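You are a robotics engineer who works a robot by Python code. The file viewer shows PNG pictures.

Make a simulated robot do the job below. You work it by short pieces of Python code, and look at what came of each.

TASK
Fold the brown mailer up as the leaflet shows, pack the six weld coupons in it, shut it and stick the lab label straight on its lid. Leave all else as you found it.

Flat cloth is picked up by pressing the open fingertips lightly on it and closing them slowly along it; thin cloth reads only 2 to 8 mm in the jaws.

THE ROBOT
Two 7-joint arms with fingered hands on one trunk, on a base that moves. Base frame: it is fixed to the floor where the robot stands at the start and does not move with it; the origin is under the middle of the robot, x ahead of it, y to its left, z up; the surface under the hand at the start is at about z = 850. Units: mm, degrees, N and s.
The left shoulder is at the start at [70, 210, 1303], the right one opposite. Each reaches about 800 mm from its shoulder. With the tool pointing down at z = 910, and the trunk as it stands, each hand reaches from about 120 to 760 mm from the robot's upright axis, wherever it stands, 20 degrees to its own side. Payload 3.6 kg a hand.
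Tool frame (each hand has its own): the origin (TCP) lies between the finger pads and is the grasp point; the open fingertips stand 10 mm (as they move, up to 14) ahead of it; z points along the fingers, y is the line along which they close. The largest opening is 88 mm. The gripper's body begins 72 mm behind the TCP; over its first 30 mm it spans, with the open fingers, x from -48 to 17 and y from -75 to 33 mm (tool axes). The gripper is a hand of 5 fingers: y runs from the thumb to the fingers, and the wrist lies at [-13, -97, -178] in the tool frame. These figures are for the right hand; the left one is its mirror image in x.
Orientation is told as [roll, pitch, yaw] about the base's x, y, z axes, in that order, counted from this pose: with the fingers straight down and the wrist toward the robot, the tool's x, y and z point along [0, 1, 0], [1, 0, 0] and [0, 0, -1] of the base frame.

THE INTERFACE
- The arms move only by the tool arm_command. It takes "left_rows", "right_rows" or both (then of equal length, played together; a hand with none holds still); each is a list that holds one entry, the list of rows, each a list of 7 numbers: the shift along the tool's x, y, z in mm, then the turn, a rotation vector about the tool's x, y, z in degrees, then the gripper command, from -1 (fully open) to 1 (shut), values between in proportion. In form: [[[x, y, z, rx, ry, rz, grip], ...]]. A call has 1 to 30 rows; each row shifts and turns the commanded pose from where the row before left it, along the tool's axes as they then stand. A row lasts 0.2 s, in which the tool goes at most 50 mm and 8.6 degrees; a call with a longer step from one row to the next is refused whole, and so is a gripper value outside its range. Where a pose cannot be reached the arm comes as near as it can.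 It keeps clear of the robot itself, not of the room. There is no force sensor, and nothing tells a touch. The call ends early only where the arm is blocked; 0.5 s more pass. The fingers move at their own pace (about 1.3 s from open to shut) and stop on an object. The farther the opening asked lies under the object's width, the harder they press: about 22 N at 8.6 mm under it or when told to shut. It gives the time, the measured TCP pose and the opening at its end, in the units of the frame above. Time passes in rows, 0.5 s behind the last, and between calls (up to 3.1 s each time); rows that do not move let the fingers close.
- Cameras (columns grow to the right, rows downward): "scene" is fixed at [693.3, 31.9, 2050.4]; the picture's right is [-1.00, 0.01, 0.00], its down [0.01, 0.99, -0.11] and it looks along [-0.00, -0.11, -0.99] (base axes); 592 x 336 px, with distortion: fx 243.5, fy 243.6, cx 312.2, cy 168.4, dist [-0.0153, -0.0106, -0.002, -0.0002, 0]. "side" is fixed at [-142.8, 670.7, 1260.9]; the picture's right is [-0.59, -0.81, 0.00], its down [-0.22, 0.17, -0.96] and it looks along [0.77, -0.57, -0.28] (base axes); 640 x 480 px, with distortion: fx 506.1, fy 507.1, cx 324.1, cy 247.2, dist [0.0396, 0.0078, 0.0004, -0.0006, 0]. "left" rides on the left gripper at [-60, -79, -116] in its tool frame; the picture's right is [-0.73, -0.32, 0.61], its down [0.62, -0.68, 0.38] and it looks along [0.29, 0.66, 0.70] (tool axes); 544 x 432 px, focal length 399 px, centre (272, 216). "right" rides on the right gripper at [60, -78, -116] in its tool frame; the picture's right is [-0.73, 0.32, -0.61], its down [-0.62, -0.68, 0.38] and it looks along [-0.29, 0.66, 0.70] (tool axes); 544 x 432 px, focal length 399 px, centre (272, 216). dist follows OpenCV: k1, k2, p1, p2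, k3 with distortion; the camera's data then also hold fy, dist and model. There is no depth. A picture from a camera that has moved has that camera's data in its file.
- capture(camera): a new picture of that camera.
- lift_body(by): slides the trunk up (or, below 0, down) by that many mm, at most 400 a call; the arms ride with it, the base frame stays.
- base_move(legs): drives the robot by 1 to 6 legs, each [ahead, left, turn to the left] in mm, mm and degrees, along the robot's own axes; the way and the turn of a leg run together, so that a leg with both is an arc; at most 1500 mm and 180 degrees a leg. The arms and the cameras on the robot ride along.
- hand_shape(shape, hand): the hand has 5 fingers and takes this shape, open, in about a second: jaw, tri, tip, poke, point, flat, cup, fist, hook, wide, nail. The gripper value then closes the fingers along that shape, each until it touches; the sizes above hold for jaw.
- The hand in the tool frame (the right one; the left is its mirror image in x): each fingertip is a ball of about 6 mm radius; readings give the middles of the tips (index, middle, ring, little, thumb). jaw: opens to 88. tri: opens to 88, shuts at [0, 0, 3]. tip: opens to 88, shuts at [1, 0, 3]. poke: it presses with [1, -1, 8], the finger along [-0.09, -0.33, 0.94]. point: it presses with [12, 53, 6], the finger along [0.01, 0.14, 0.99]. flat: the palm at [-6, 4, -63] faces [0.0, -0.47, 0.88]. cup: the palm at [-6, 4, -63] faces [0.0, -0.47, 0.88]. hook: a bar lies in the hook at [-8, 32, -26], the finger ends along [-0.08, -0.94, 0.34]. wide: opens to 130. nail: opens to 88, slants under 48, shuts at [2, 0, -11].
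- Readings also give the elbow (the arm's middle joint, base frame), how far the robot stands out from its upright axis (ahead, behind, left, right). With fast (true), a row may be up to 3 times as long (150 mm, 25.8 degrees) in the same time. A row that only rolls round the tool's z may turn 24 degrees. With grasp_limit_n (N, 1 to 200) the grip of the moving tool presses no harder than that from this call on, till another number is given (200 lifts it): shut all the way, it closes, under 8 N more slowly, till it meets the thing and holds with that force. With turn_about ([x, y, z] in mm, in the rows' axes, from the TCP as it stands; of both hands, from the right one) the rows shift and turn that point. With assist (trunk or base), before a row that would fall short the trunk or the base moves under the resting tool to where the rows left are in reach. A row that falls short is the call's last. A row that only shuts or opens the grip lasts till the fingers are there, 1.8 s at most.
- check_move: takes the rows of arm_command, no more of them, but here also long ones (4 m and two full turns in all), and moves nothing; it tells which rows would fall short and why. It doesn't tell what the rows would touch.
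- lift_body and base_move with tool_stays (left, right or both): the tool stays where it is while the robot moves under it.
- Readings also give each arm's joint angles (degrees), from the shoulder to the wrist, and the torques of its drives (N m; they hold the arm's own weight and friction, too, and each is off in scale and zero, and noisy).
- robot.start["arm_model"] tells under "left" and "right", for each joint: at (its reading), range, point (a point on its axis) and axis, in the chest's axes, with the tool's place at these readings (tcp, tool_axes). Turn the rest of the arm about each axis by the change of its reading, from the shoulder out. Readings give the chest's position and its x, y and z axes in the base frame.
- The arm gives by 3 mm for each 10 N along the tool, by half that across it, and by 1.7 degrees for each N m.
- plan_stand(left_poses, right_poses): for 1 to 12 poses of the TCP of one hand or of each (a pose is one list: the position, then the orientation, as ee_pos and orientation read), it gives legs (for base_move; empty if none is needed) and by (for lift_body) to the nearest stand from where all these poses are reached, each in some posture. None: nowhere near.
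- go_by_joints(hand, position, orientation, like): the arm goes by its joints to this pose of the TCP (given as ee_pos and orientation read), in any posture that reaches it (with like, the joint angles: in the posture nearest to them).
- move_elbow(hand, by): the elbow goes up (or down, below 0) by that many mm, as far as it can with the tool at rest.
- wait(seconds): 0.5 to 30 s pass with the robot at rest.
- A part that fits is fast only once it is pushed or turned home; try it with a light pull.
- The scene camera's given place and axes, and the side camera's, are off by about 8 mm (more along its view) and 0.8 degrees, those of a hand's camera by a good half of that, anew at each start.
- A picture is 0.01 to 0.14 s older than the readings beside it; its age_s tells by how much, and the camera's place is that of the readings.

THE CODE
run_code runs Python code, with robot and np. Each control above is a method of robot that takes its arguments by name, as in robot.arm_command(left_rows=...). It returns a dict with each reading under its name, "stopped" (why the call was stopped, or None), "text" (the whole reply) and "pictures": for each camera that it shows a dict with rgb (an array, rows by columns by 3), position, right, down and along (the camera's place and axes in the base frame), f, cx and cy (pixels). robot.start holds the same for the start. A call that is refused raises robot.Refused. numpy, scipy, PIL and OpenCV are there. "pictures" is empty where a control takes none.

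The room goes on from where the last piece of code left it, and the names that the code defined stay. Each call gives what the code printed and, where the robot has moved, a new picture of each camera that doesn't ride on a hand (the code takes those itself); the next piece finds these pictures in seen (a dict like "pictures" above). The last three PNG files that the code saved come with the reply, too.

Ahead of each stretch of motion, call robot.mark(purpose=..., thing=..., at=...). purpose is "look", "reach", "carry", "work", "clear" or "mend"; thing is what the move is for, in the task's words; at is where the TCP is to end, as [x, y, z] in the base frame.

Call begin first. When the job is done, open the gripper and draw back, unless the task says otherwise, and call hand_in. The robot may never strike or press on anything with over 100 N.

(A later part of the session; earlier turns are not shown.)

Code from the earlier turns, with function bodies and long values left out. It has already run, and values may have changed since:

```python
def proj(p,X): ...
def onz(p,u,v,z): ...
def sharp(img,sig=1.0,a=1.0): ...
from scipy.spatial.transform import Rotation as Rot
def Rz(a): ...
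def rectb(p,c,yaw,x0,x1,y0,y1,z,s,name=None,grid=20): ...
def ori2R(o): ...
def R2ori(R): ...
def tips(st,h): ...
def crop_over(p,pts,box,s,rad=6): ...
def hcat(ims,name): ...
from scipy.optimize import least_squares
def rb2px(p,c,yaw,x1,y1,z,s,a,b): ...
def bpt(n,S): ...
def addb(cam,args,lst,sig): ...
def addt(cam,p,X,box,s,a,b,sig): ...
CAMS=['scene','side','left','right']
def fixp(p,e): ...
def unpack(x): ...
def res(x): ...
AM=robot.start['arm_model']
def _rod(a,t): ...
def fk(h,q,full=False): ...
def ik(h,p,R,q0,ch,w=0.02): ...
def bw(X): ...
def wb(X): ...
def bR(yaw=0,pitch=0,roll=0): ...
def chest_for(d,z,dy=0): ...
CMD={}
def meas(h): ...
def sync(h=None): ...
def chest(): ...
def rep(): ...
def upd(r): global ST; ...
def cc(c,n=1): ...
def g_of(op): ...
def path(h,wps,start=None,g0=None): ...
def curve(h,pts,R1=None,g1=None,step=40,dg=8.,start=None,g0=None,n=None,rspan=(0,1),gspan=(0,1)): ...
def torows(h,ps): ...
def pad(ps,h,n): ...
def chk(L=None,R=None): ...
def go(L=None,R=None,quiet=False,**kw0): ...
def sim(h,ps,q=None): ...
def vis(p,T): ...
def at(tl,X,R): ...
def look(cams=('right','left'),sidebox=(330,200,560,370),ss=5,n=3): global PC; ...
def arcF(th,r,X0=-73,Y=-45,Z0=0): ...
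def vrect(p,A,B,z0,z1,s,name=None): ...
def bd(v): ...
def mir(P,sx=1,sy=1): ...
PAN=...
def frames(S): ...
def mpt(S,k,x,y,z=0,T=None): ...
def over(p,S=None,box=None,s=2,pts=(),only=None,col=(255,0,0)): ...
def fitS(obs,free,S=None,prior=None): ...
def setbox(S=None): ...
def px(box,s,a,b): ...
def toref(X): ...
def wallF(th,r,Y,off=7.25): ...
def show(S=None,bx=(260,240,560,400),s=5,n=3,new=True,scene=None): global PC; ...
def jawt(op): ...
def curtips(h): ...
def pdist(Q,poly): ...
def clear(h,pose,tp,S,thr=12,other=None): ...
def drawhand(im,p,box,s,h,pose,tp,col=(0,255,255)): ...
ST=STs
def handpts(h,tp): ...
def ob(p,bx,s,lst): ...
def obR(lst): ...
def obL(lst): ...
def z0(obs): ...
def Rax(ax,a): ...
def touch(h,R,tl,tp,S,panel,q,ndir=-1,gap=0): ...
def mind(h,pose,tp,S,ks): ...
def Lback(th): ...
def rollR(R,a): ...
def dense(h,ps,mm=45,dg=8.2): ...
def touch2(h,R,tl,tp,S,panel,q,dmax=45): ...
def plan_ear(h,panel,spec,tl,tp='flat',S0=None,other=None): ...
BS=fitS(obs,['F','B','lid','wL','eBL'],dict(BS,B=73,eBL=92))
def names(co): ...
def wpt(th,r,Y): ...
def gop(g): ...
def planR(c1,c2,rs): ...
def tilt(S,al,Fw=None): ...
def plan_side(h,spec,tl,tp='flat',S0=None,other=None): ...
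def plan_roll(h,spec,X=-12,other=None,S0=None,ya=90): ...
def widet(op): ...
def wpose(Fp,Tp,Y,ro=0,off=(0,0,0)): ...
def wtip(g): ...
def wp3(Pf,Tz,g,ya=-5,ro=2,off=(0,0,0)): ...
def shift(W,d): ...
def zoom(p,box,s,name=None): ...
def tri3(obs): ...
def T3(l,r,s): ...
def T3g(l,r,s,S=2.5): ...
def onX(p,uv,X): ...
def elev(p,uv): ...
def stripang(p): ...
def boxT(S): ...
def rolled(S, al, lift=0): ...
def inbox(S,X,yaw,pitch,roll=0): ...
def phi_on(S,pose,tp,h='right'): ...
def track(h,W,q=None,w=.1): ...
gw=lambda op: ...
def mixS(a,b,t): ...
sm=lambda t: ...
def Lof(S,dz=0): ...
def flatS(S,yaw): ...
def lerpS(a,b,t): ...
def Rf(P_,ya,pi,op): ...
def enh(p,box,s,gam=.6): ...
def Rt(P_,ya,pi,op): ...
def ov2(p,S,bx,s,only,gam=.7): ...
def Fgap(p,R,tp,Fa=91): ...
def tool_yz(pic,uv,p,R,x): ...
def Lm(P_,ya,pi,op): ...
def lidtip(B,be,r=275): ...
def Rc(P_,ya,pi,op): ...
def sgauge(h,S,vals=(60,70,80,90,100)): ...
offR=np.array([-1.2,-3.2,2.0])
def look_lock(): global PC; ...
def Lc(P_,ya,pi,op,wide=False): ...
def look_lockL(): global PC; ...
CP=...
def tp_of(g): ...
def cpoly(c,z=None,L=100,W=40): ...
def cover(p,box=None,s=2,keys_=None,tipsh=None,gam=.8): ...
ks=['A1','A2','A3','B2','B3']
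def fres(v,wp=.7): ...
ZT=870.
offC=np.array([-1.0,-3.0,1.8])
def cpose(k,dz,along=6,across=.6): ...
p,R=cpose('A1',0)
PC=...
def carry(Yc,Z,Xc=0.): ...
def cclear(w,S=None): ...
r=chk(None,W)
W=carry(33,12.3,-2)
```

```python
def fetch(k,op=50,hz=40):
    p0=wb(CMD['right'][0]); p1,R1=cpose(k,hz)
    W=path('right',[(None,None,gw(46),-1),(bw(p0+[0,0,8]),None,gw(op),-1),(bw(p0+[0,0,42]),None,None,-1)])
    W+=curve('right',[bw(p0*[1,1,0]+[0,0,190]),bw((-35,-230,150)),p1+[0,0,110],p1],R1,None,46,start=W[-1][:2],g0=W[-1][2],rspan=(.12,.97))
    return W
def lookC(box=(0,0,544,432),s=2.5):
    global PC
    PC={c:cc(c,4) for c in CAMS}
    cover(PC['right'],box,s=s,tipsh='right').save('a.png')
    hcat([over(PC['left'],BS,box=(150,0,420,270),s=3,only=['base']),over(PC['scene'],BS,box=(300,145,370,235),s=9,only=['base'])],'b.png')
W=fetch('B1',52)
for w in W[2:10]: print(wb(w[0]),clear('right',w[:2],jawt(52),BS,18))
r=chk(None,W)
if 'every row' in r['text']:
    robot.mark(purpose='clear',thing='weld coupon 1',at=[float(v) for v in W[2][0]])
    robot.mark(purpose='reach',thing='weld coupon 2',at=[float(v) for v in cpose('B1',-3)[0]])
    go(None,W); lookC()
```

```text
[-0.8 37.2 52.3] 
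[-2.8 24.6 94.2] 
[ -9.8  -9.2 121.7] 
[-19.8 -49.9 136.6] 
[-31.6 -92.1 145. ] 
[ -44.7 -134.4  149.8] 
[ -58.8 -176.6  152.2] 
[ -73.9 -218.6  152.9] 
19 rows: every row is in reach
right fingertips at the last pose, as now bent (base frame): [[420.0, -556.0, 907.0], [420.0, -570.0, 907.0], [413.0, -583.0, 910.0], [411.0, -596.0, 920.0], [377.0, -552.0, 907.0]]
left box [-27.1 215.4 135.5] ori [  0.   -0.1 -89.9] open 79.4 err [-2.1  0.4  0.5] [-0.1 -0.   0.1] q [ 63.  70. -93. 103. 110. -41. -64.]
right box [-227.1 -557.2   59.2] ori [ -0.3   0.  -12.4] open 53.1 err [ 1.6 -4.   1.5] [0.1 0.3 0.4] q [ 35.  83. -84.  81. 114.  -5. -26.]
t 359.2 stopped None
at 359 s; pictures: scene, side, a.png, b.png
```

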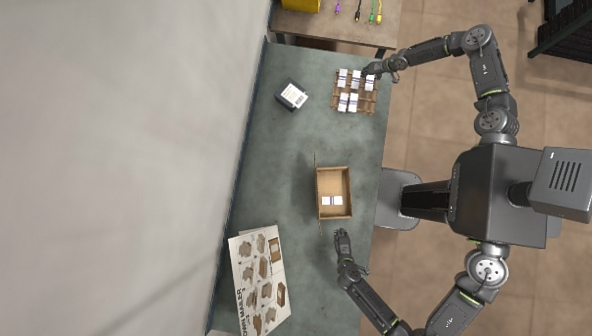

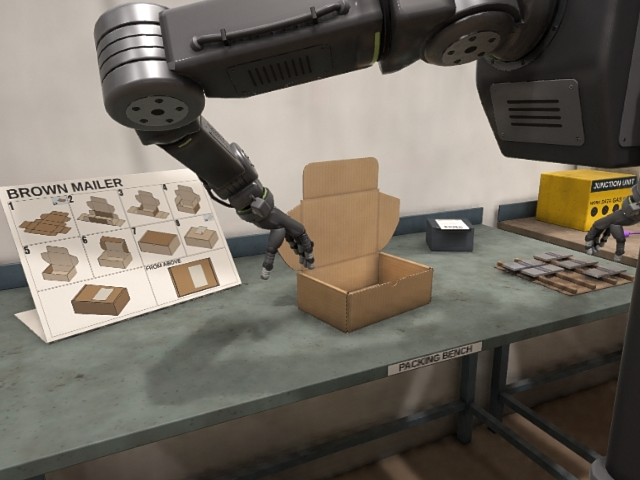

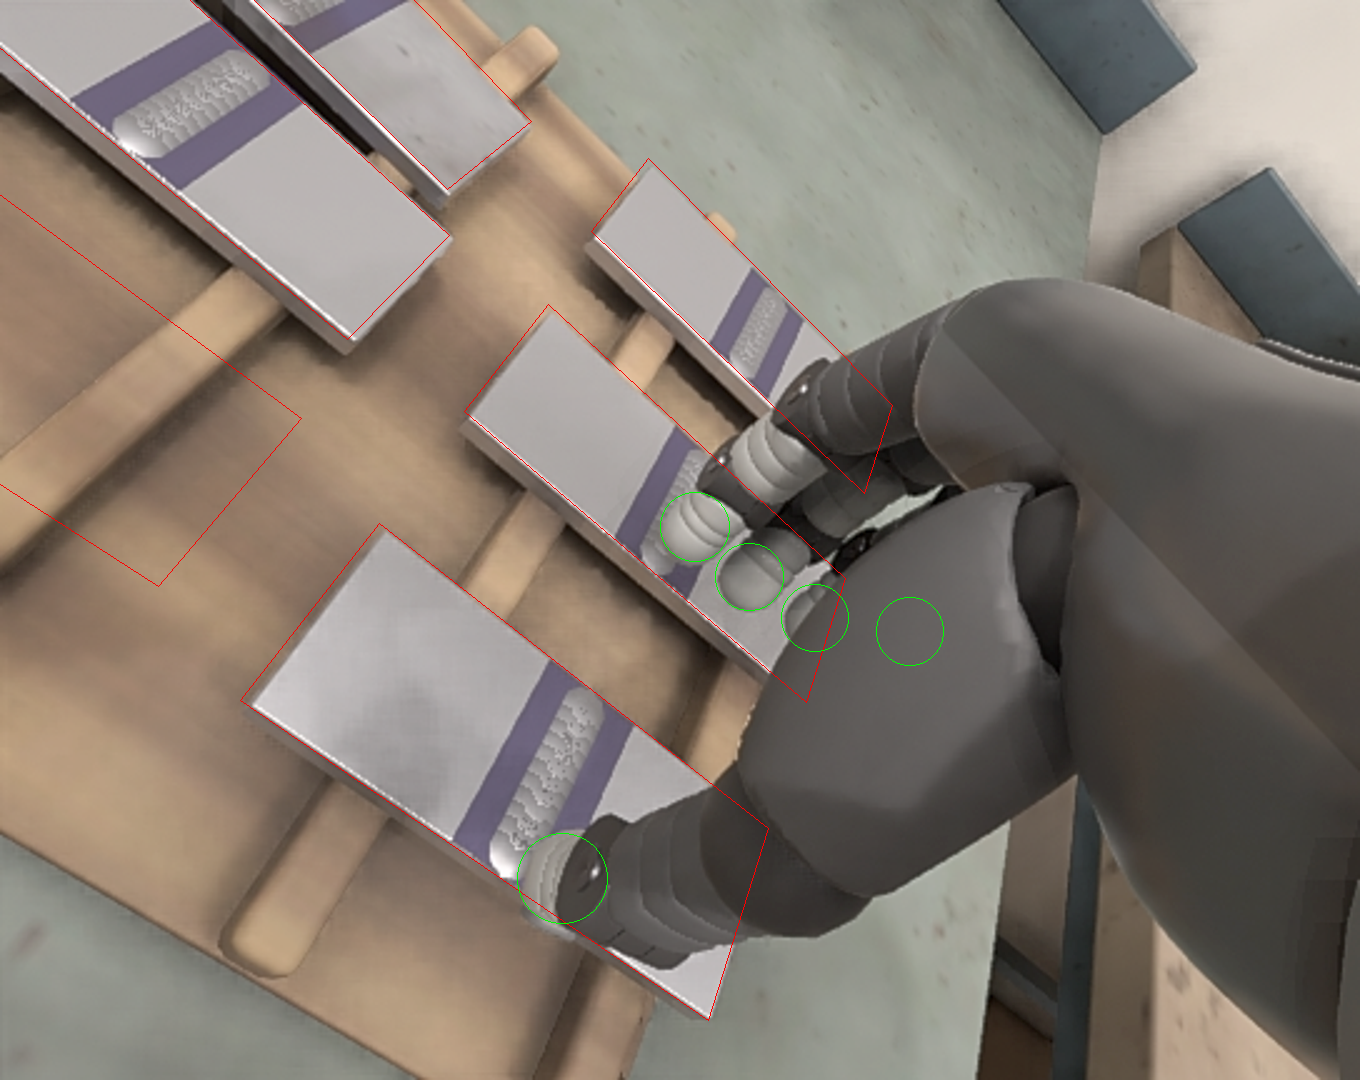

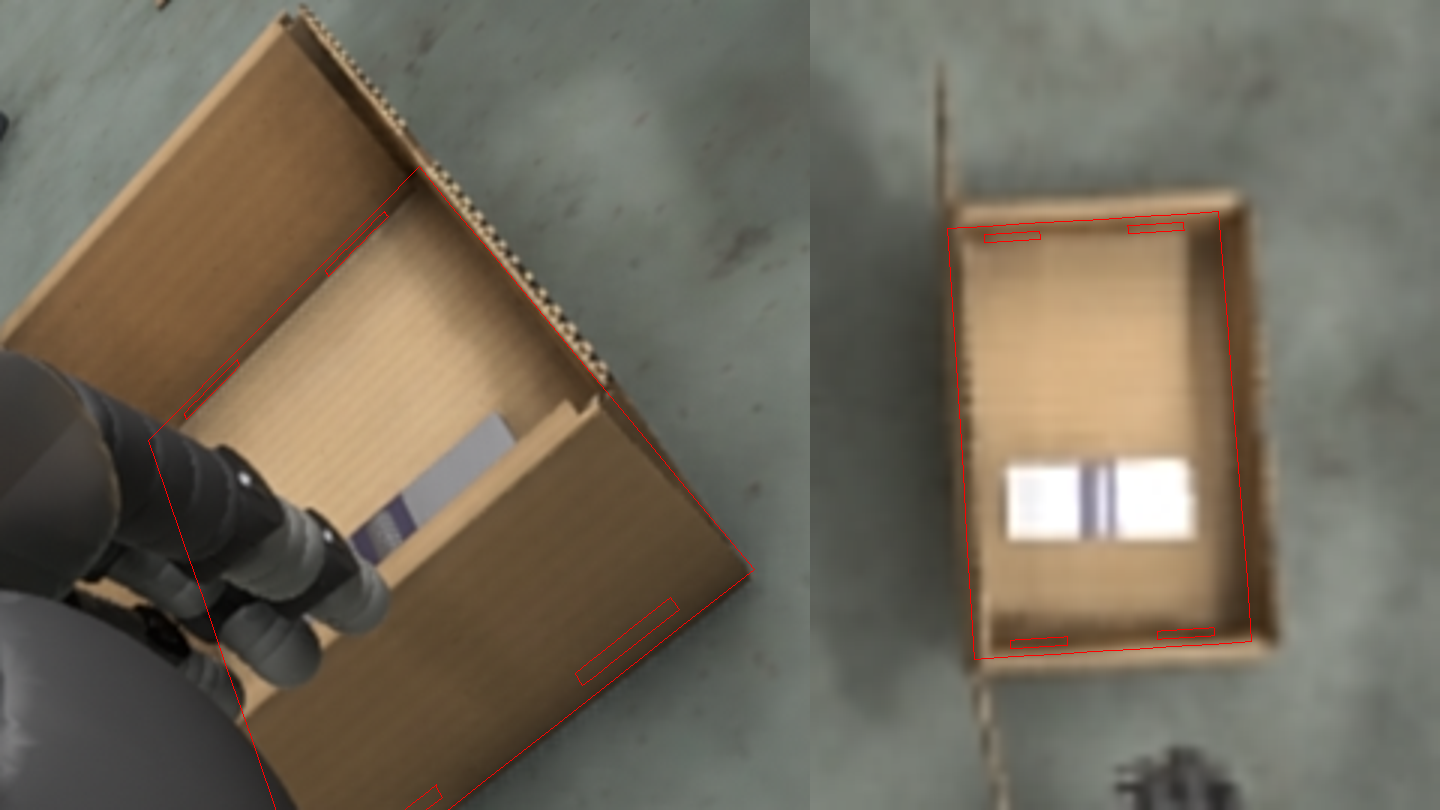

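```python
def loc(k,a,b,z=None,p=None,box=(0,0,544,432),s=2.5):
    X=onz(p or PC['right'],*px(box,s,a,b),z or ZT); x,y,ya=CP[k]; return ((X-[x,y,0])@Rz(ya))[:2].round(1)
for z in (870,868):
    print(z,[loc('B1',*q,z) for q in [(384,531),(251,705),(709,1018)]],[loc('B2',*q,z) for q in [(549,311),(468,415)]],[loc('B3',*q,z) for q in [(649,164),(594,238)]],[loc('A2',*q,z) for q in [(452,238),(353,340)]],[loc('A3',*q,z) for q in [(531,125),(447,194)]])
print('battens',[loc('B1',*q,864) for q in [(510,622),(565,523),(385,825),(690,755),(725,665),(587,962)]])
```

```text
870 [array([19.3, 48.5]), array([-19.6,  48.3]), array([-19.6, -50. ])] [array([18.6, 49. ]), array([-20.1,  49. ])] [array([18.5, 49.1]), array([-21.2,  48.5])] [array([ 20. , -50.7]), array([-19.2, -50.8])] [array([ 18.6, -50.6]), array([-21.1, -50.6])]
868 [array([20.6, 48.3]), array([-18.9,  48.1]), array([-18.8, -51.4])] [array([20.8, 48.8]), array([-18.4,  48.8])] [array([21.6, 48.9]), array([-18.6,  48.4])] [array([ 22.2, -50.5]), array([-17.6, -50.6])] [array([ 21.3, -50.2]), array([-18.8, -50.2])]
battens [array([24.5, 18.5]), array([52.3, 19.3]), array([-21.2,  19. ]), array([ 26.1, -29.6]), array([ 50.6, -29.5]), array([-21.3, -25.6])]
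at 359 s; pictures: none, as the robot has not moved
```

```python
offC=np.array([0.6,-3.2,2.4])
def grab(k,along=3.5,across=.6,dz=-3.2,op=None):
    p,R=cpose(k,dz,along,across); g=None if op is None else gw(op)
    return path('right',[(cpose(k,14,along,across)[0],R,g,-1),(cpose(k,2,along,across)[0],R,None,-1),(p,R,None,-1),(p,R,gw(29),-1),(p,R,gw(28),-1)])
W=grab('B1'); W+=path('right',[(W[-1][0]+[0,0,10],None,None,-1)],start=W[-1][:2],g0=W[-1][2])
r=chk(None,W)
if 'every row' in r['text']:
    go(None,W); print(np.array(ST['right_fingertips']),meas('right')[0])
    PC={c:cc(c,4) for c in ('right','side')}
    enh(PC['right'],(60,100,460,432),3,.8).save('a.png')
```

```text
6 rows: every row is in reach
right fingertips at the last pose, as now bent (base frame): [[431.0, -560.0, 873.0], [429.0, -574.0, 873.0], [426.0, -588.0, 876.0], [426.0, -601.0, 886.0], [366.0, -554.0, 873.0]]
left box [-27.1 215.4 135.5] ori [  0.   -0.1 -89.9] open 79.4 err [-2.1  0.4  0.5] [-0.1 -0.   0.1] q [ 63.  70. -93. 103. 110. -41. -64.]
right box [-229.3 -557.3   26.9] ori [ -0.3   0.1 -12.4] open 15.5 err [ 1.5 -1.9  3. ] [0.1 0.4 0.4] q [ 21.  78. -69.  74. 132.  -5. -48.]
t 361.8 stopped None
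[[  5.3  11.    2.9]
 [ -9.4  14.5   3. ]
 [-23.2  19.2   0.2]
 [-35.3  10.6 -11.6]
 [ -0.5 -11.9   2.2]] [ 399.2 -558.3  877.4]
at 362 s; pictures: scene, side, a.png
```

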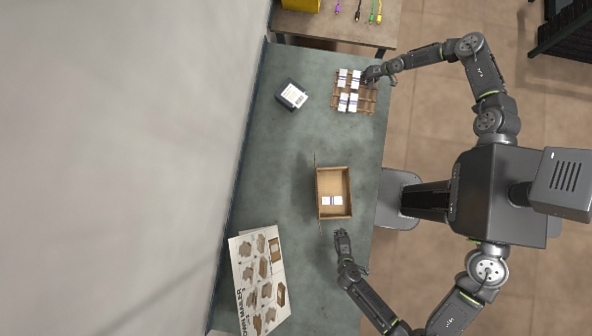

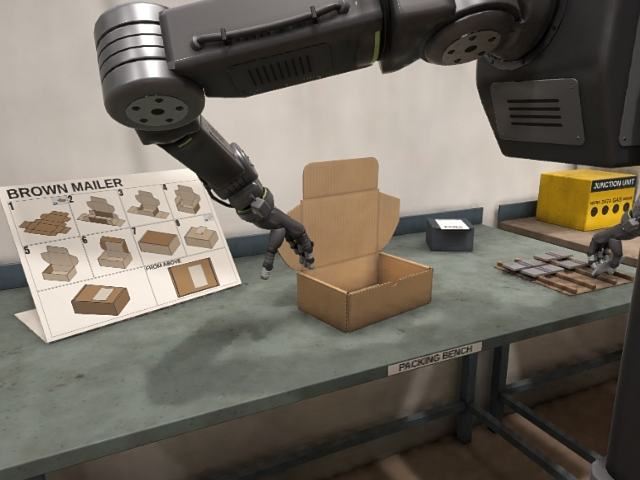

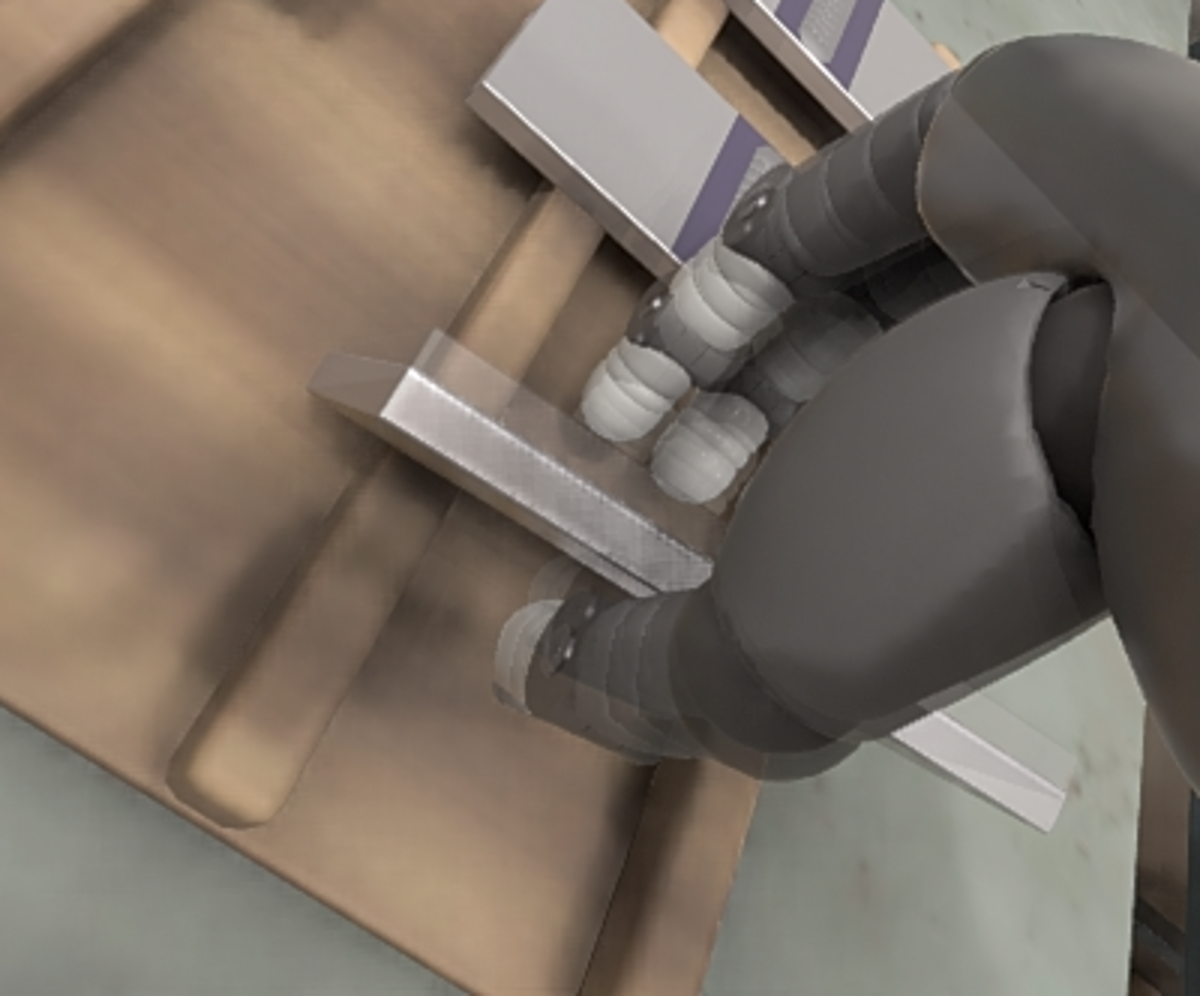

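```python
PC={c:cc(c,3) for c in CAMS}
enh(PC['right'],(60,100,460,432),3,.8).save('a.png')
enh(PC['side'],(540,210,640,300),11,.8).save('b.png')
enh(PC['scene'],(325,55,395,125),12,1).save('c.png')
r=robot.capture(camera='right'); print({k:v for k,v in r.items() if k.startswith('right') }); print(r['text'][:1500])
```

```text
{}
taken
at 362 s; pictures: a.png, b.png, c.png
```

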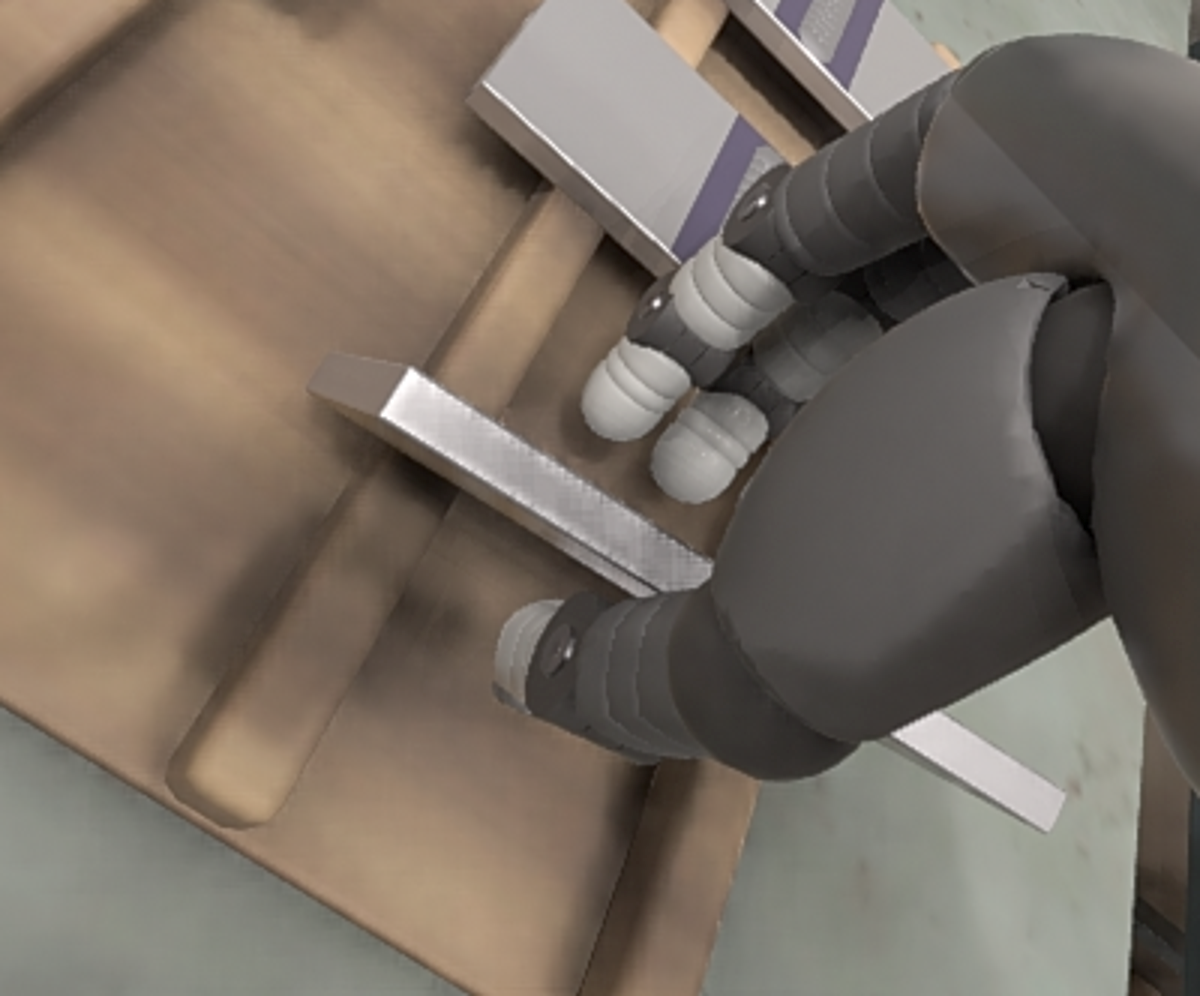

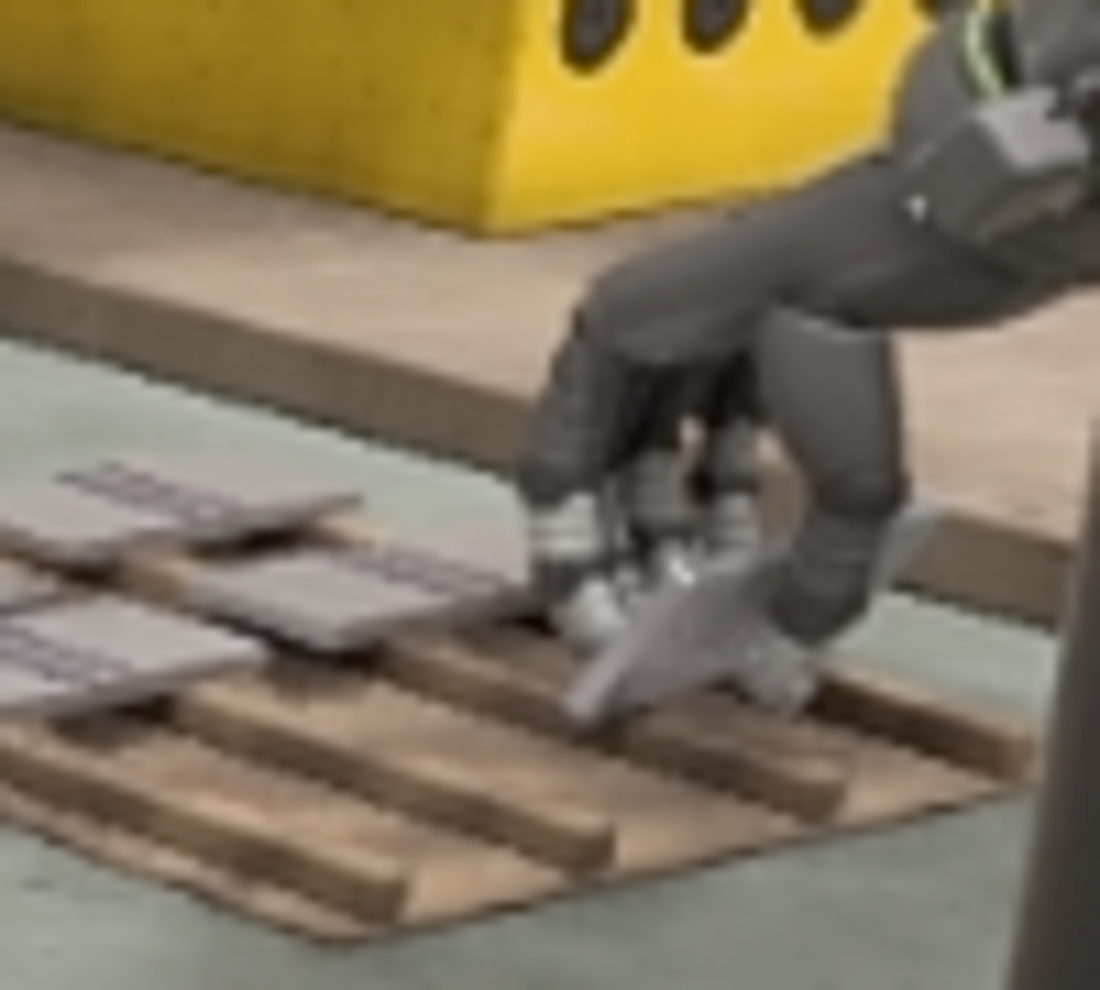

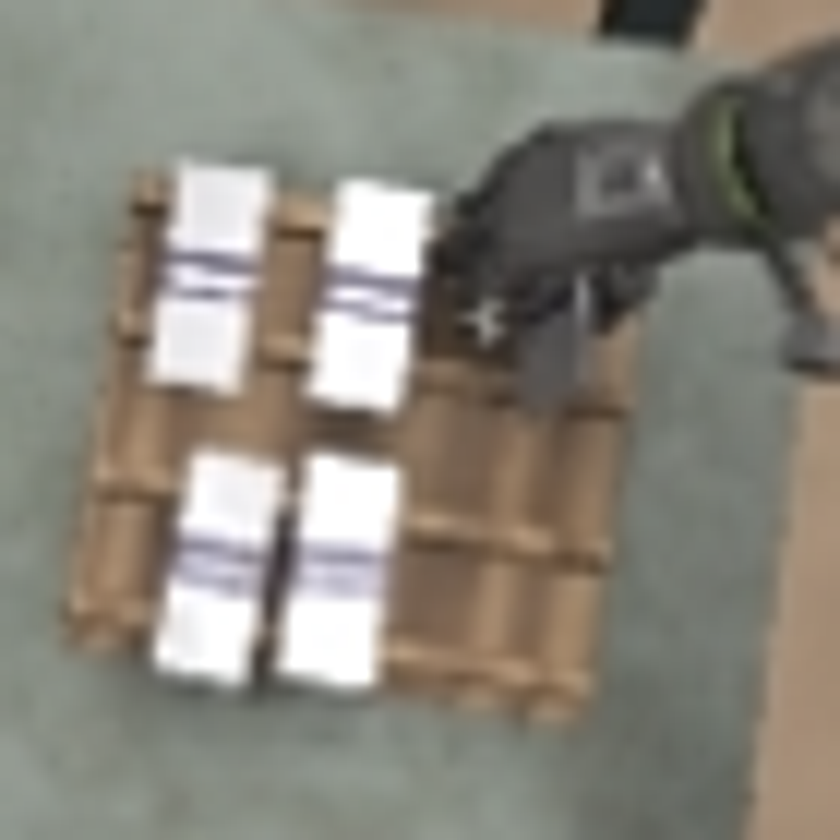

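```python
bb=(60,100,460,432); p=PC['right']; x,y,ya=CP['B1']
def cpt(v,sx,sy,sz,W=39,L=99,T=6):
    c=np.array([x,y,0])+Rz(ya)@np.array([v[0],v[1],0])+[0,0,v[2]]
    R=Rz(ya+v[3])@Rot.from_euler('y',v[4],degrees=True).as_matrix()
    return c+R@np.array([sx*W/2,sy*L/2,sz*T/2])
obs=[((1,1,-1),(308,388)),((1,1,1),(330,352)),((-1,1,-1),(380,415)),((-1,1,1),(412,368)),((-1,-1,-1),(1047,832)),((-1,-1,1),(1066,795))]
s=least_squares(lambda v:np.concatenate([proj(p,cpt(v,*k))-px(bb,3,*uv) for k,uv in obs]),[-5,0,882,0,60]); print(s.x,s.fun.round(1))
for k,_ in obs: print(k,(cpt(s.x,*k)-[x,y,0])@Rz(ya))
print('tcp',(meas('right')[0]-[x,y,0])@Rz(ya))
```

```text
[ -5.   -7.  882.9   6.8  61.8] [-0.7  1.   1.1 -0.7 -0.6  1.2  0.4 -1.3 -0.4  1.2  0.2 -1.3]
(1, 1, -1) [ -4.4  43.  864.3]
(1, 1, 1) [  0.9  43.6 867.2]
(-1, 1, -1) [-22.7  40.8 898.7]
(-1, 1, 1) [-17.4  41.4 901.5]
(-1, -1, -1) [-10.9 -57.5 898.7]
(-1, -1, 1) [ -5.7 -56.9 901.5]
tcp [  1.4   5.  877.4]
at 362 s; pictures: none, as the robot has not moved
```

```python
x,y,ya=CP['B1']; CP['B1o']=[x,y,ya]
q=np.array([x,y,0])+Rz(ya)@np.array([-18,-7,0]); CP['B1']=[q[0],q[1],ya+6.8]
p,R=cpose('B1',-5.5,along=10.5,across=1.5)
pm,_=cpose('B1',-4.5,along=10.5,across=11)
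W=path('right',[(pm,R,gw(42),-4),(p,R,gw(56),-4)])
r=chk(None,W); del CP['B1o']
if 'every row' in r['text']:
    robot.mark(purpose='mend',thing='weld coupon 2',at=[float(v) for v in p])
    go(None,W); print(np.array(ST['right_fingertips']),meas('right')[0])
    PC={c:cc(c,3) for c in CAMS}
    cover(PC['right'],(60,100,460,432),3,tipsh='right').save('a.png')
    enh(PC['side'],(540,210,640,300),11,.8).save('b.png')
```

```text
8 rows: every row is in reach
right fingertips at the last pose, as now bent (base frame): [[401.0, -553.0, 860.0], [399.0, -567.0, 861.0], [399.0, -581.0, 864.0], [400.0, -594.0, 874.0], [361.0, -555.0, 861.0]]
left box [-27.  215.4 135.4] ori [  0.   -0.1 -89.9] open 79.4 err [-2.   0.4  0.4] [-0.1 -0.   0.1] q [ 63.  70. -93. 103. 110. -41. -64.]
right box [-247.7 -556.4   13.6] ori [-0.3 -0.1 -5.6] open 58.7 err [ 1.1 -5.   2. ] [0.  0.2 0.4] q [  2.  75. -47.  71. 142. -13. -69.]
t 364.6 stopped None
[[  4.9  35.4   3.2]
 [ -8.1  36.4   3.5]
 [-23.4  33.8   0.1]
 [-35.8  36.  -10. ]
 [  0.4 -34.8   3.1]] [ 380.8 -558.1  864.1]
at 365 s; pictures: scene, side, a.png, b.png
```

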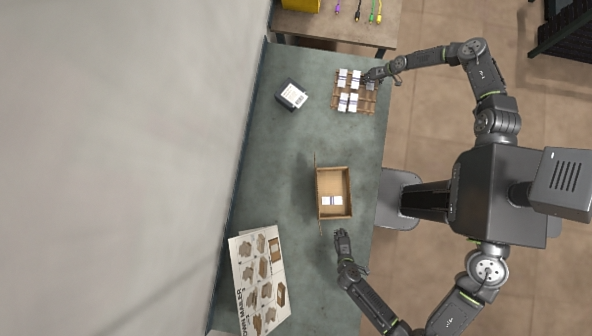

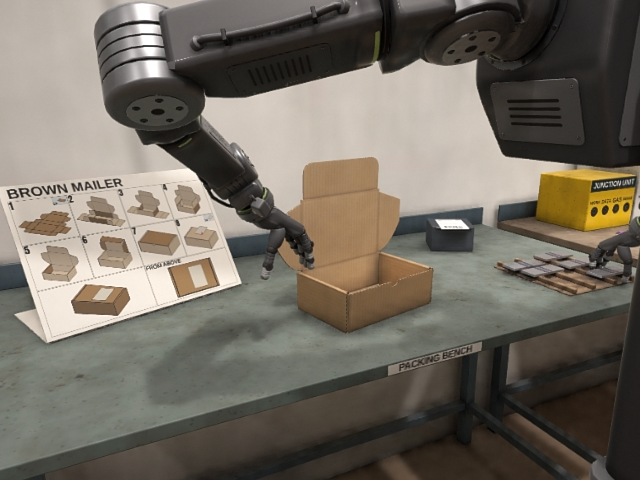

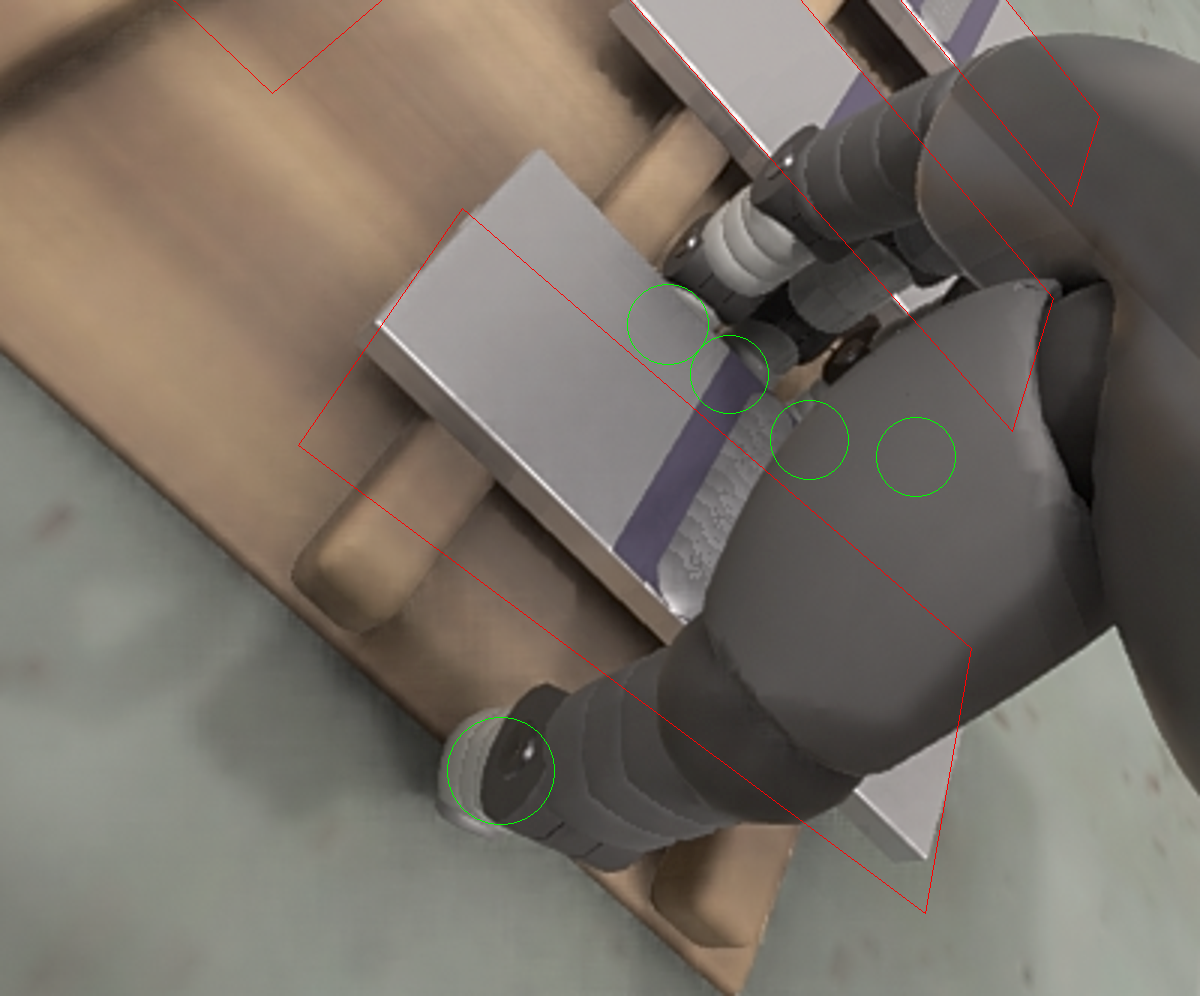

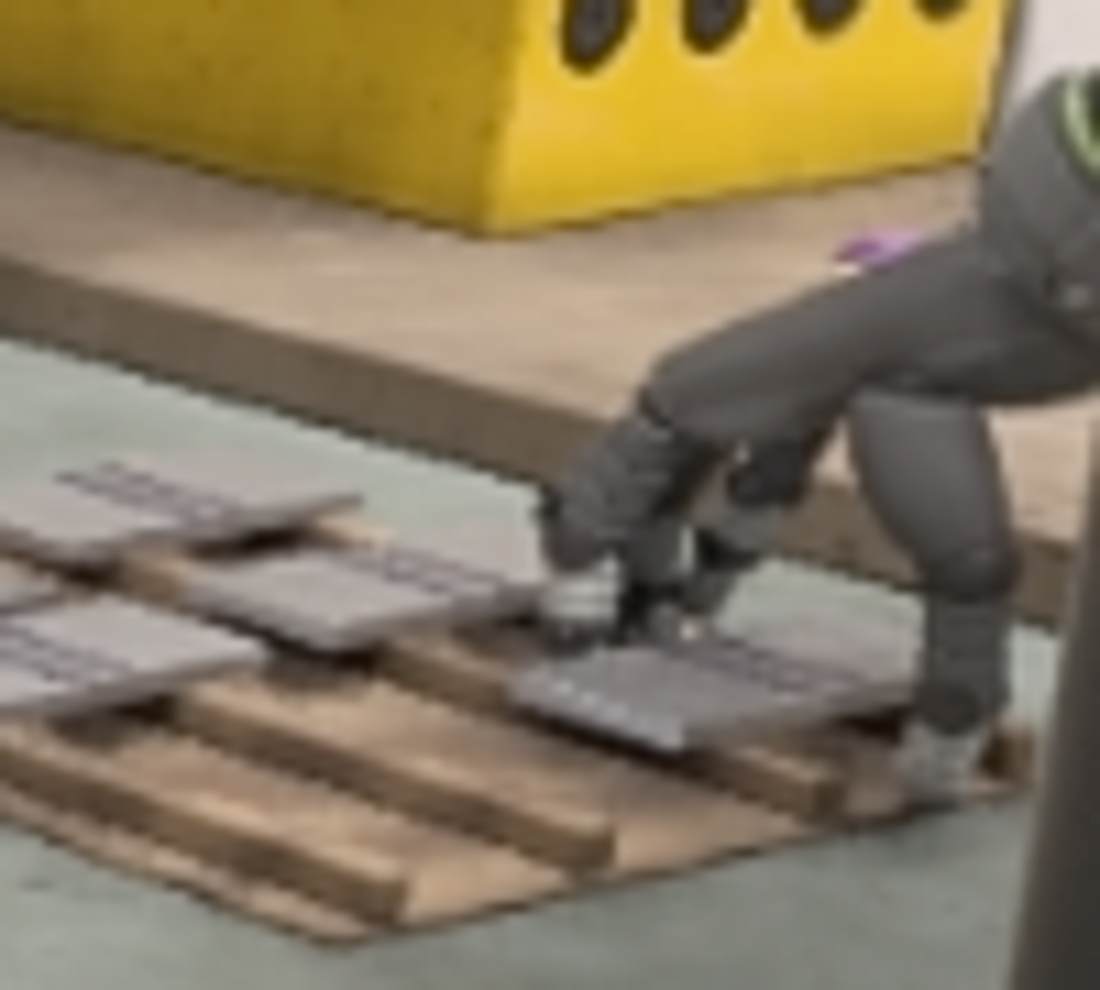

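```python
bb=(60,100,460,432)
for z in (872,871,870,869,868):
    P_=[loc('B1',*q,z,box=bb,s=3) for q in [(539,149),(377,323),(929,858)]]
    print(z,P_,'W %.1f L %.1f'%(np.linalg.norm(P_[0]-P_[1]),np.linalg.norm(P_[2]-P_[1])))
# rack board corner and batten from several views
p=PC['right']
for z in (864,863,862): print(z,loc('B1',358,347,z,box=bb,s=3),loc('B1',897,861,z,box=bb,s=3))
hcat([enh(p,(165,185,235,270),10,.8),enh(p,(335,340,385,395),14,.8)],'a.png')
print(ST['right_joint angles'],AM['right']['rg'])
```

```text
872 [array([35.4, 46.5]), array([-3.2, 50.9]), array([-14.4, -46.9])] W 38.8 L 98.4
871 [array([36.4, 46.3]), array([-2.5, 50.7]), array([-13.8, -47.9])] W 39.1 L 99.2
870 [array([37.5, 46.1]), array([-1.8, 50.6]), array([-13.2, -48.9])] W 39.6 L 100.2
869 [array([38.6, 45.9]), array([-1. , 50.4]), array([-12.6, -50. ])] W 39.9 L 101.1
868 [array([39.6, 45.7]), array([-0.3, 50.2]), array([-12., -51.])] W 40.2 L 101.9
864 [-1.8 49.8] [-12.9 -49.4]
863 [-1.2 49.7] [-12.4 -50.4]
862 [-0.5 49.5] [-11.8 -51.4]
[2.2, 74.6, -47.2, 71.2, 142.3, -12.7, -68.9] [[ -66.  170.]
 [ -23.  147.]
 [-147.  147.]
 [   2.  144.]
 [-164.  164.]
 [ -81.   81.]
 [-172.  172.]]
at 365 s; pictures: a.png
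```

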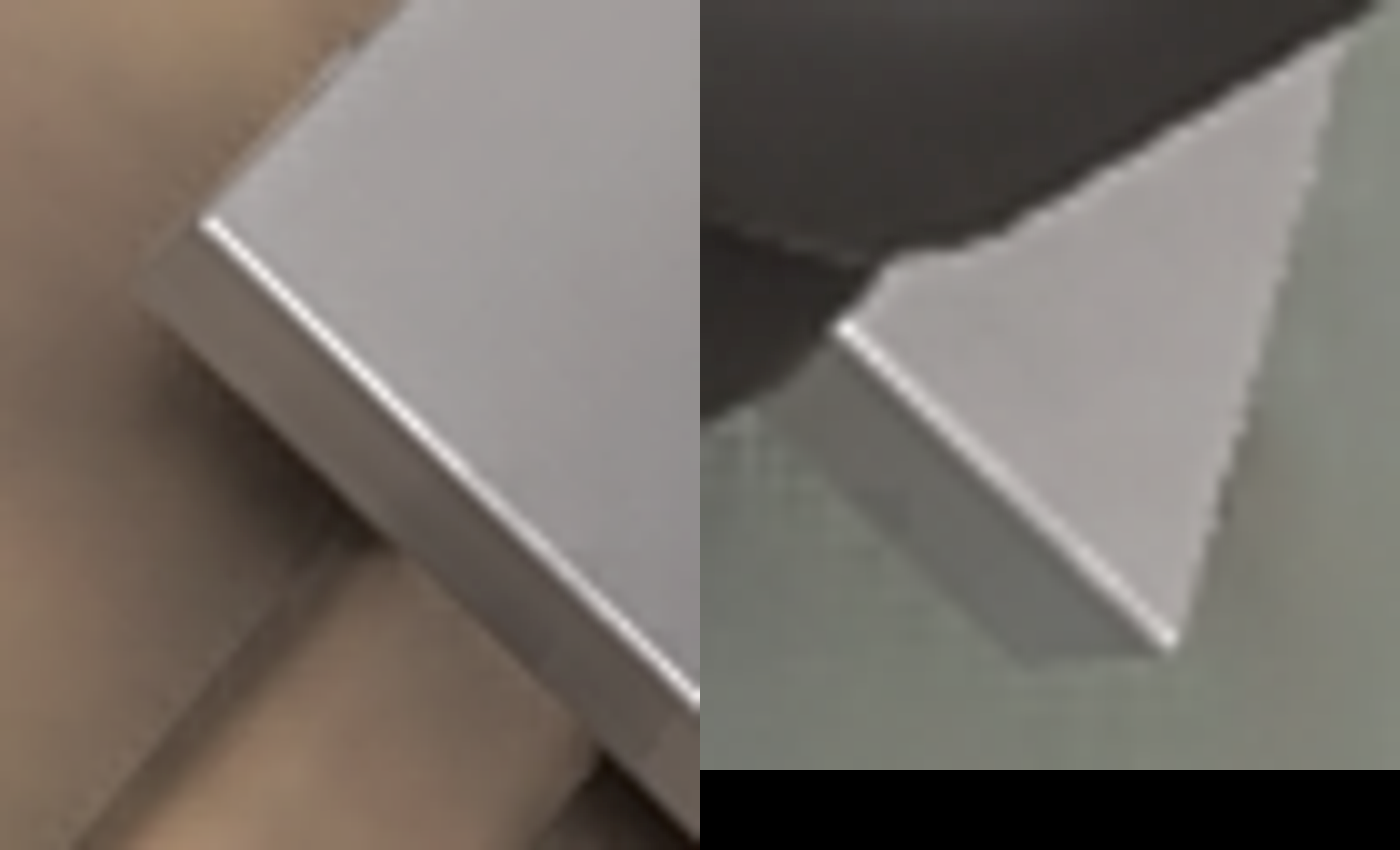

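```python
x,y,ya=CP['B1']; q=np.array([x,y,0])+Rz(ya)@np.array([12.15,-1.4,0]); CP['B1']=[q[0],q[1],ya-6.5]
ZT=870.5
p,R=cpose('B1',0.3+1.0,along=4,across=.6)   # rising: offset is smaller
W=path('right',[(p,R,gw(52),-2),(p,R,gw(52),-1)])
r=chk(None,W)
if 'every row' in r['text']:
    robot.mark(purpose='reach',thing='weld coupon 2',at=[float(v) for v in p])
    go(None,W); print(meas('right')[0],tips(ST,'right').round(1))
    PC={c:cc(c,3) for c in CAMS}
    cover(PC['right'],(60,100,460,432),3,tipsh='right').save('a.png')
```

```text
3 rows: every row is in reach
right fingertips at the last pose, as now bent (base frame): [[427.0, -566.0, 868.0], [426.0, -580.0, 868.0], [422.0, -594.0, 871.0], [421.0, -607.0, 881.0], [357.0, -559.0, 868.0]]
left box [-27.2 215.7 135.5] ori [  0.   -0.1 -89.9] open 79.4 err [-2.2  0.7  0.5] [-0.1 -0.   0.1] q [ 63.  70. -93. 103. 110. -41. -64.]
right box [-236.9 -564.2   21.7] ori [ -0.2   0.2 -12.1] open 53.0 err [ 1.  -3.7  2.8] [0.2 0.5 0.4] q [ 13.  77. -60.  72. 136.  -8. -53.]
t 365.9 stopped None
[ 391.9 -565.5  872.2] [[ 425.4 -566.4  868.3]
 [ 420.9 -580.5  868.5]
 [ 419.2 -593.1  872.2]
 [ 420.1 -606.2  881.6]
 [ 359.8 -559.5  869.3]]
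at 366 s; pictures: scene, side, a.png
```

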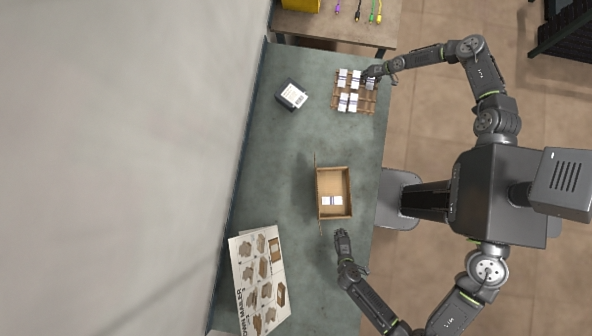

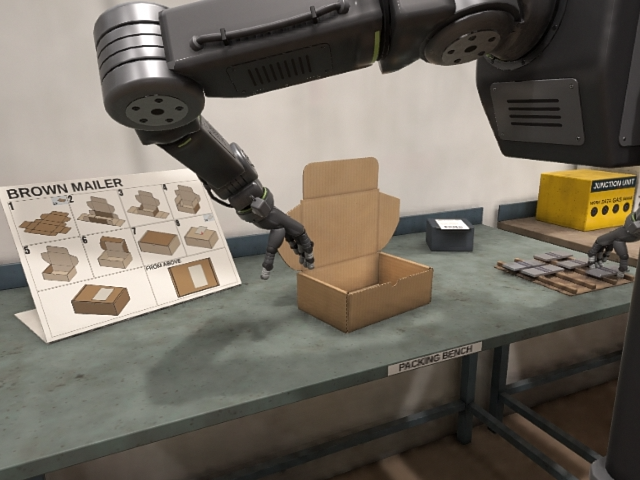

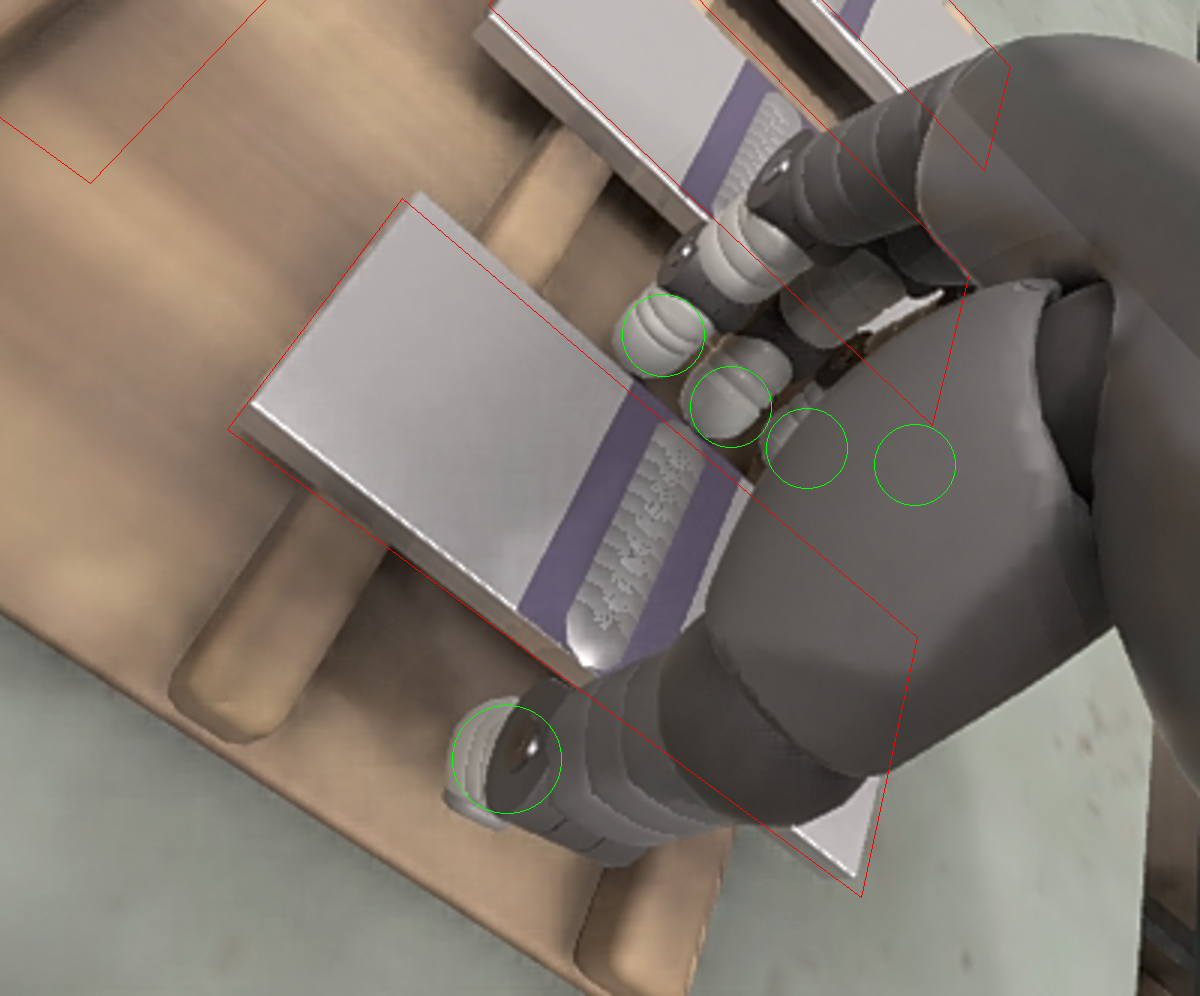

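```python
def relC(pts,p=None,box=(60,100,460,432),s=3,L=100.,W=39.6):
    """pts: (sx,sy,a,b) top corners; returns coupon top centre in tool frame + yaw (assumes level)"""
    p=p or PC['right']; t,R=meas('right')
    def f(v): return np.concatenate([proj(p,v[:3]+Rz(v[3])@np.array([sx*W/2,sy*L/2,0]))-px(box,s,a,b) for sx,sy,a,b in pts])
    s_=least_squares(f,np.r_[t,-10]); print('world',s_.x.round(1),'tool',(R.T@(s_.x[:3]-t)).round(1),'res',s_.fun.round(1)); return s_.x
relC([(1,1,418,191),(-1,1,250,403),(-1,-1,857,876)])
```

```text
world [ 393.9 -570.3  868.4  -10.8] tool [-4.4  2.8  3.8] res [ 0.3 -0.2 -0.1  0.2 -0.1 -0. ]
at 366 s; pictures: none, as the robot has not moved
```

```python
relC([(1,1,502,423),(-1,1,363,598),(-1,-1,866,990)],box=(0,0,544,432),s=2.5)
relC([(1,1,539,149),(-1,1,377,323),(-1,-1,929,858)])
p0,R=CMD['right']; p=p0+R@np.array([0,2.8,3.2])
W=path('right',[(p,None,None,-1),(p,None,1.,-1)])
robot.mark(purpose='reach',thing='weld coupon 2',at=[float(v) for v in p])
go(None,W,grasp_limit_n=8); print(np.array(ST['right_fingertips']),meas('right')[0])
PC={c:cc(c,2) for c in ('right','side')}
enh(PC['right'],(60,100,460,432),3,.8).save('a.png')
```

```text
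world [ 392.9 -571.8  867.3  -10.9] tool [-6.   2.1  4.9] res [ 0.4 -0.8  0.   0.7 -0.4  0. ]
world [ 401.4 -578.3  875.9  -16.1] tool [-11.   11.5  -3.7] res [ 0.3 -0.1 -0.2  0.2 -0.1 -0.1]
left box [-24.6 215.2 135.2] ori [  0.   -0.2 -89.9] open 79.4 err [0.4 0.2 0.2] [-0.2 -0.   0.1] q [ 63.  70. -93. 103. 110. -41. -64.]
right box [-231.5 -563.7   19.1] ori [ -0.3   0.  -11.8] open 34.4 err [ 3.7 -2.5  3.4] [0.1 0.3 0.7] q [ 14.  76. -61.  71. 135.  -8. -53.]
t 367.5 stopped None
[[  4.7  20.    3.3]
 [ -8.3  20.1   3.1]
 [-23.   19.3   0. ]
 [-35.2  17.5 -10.1]
 [ -0.2 -29.1   2.2]] [ 397.3 -564.7  869.6]
at 368 s; pictures: scene, side, a.png
```

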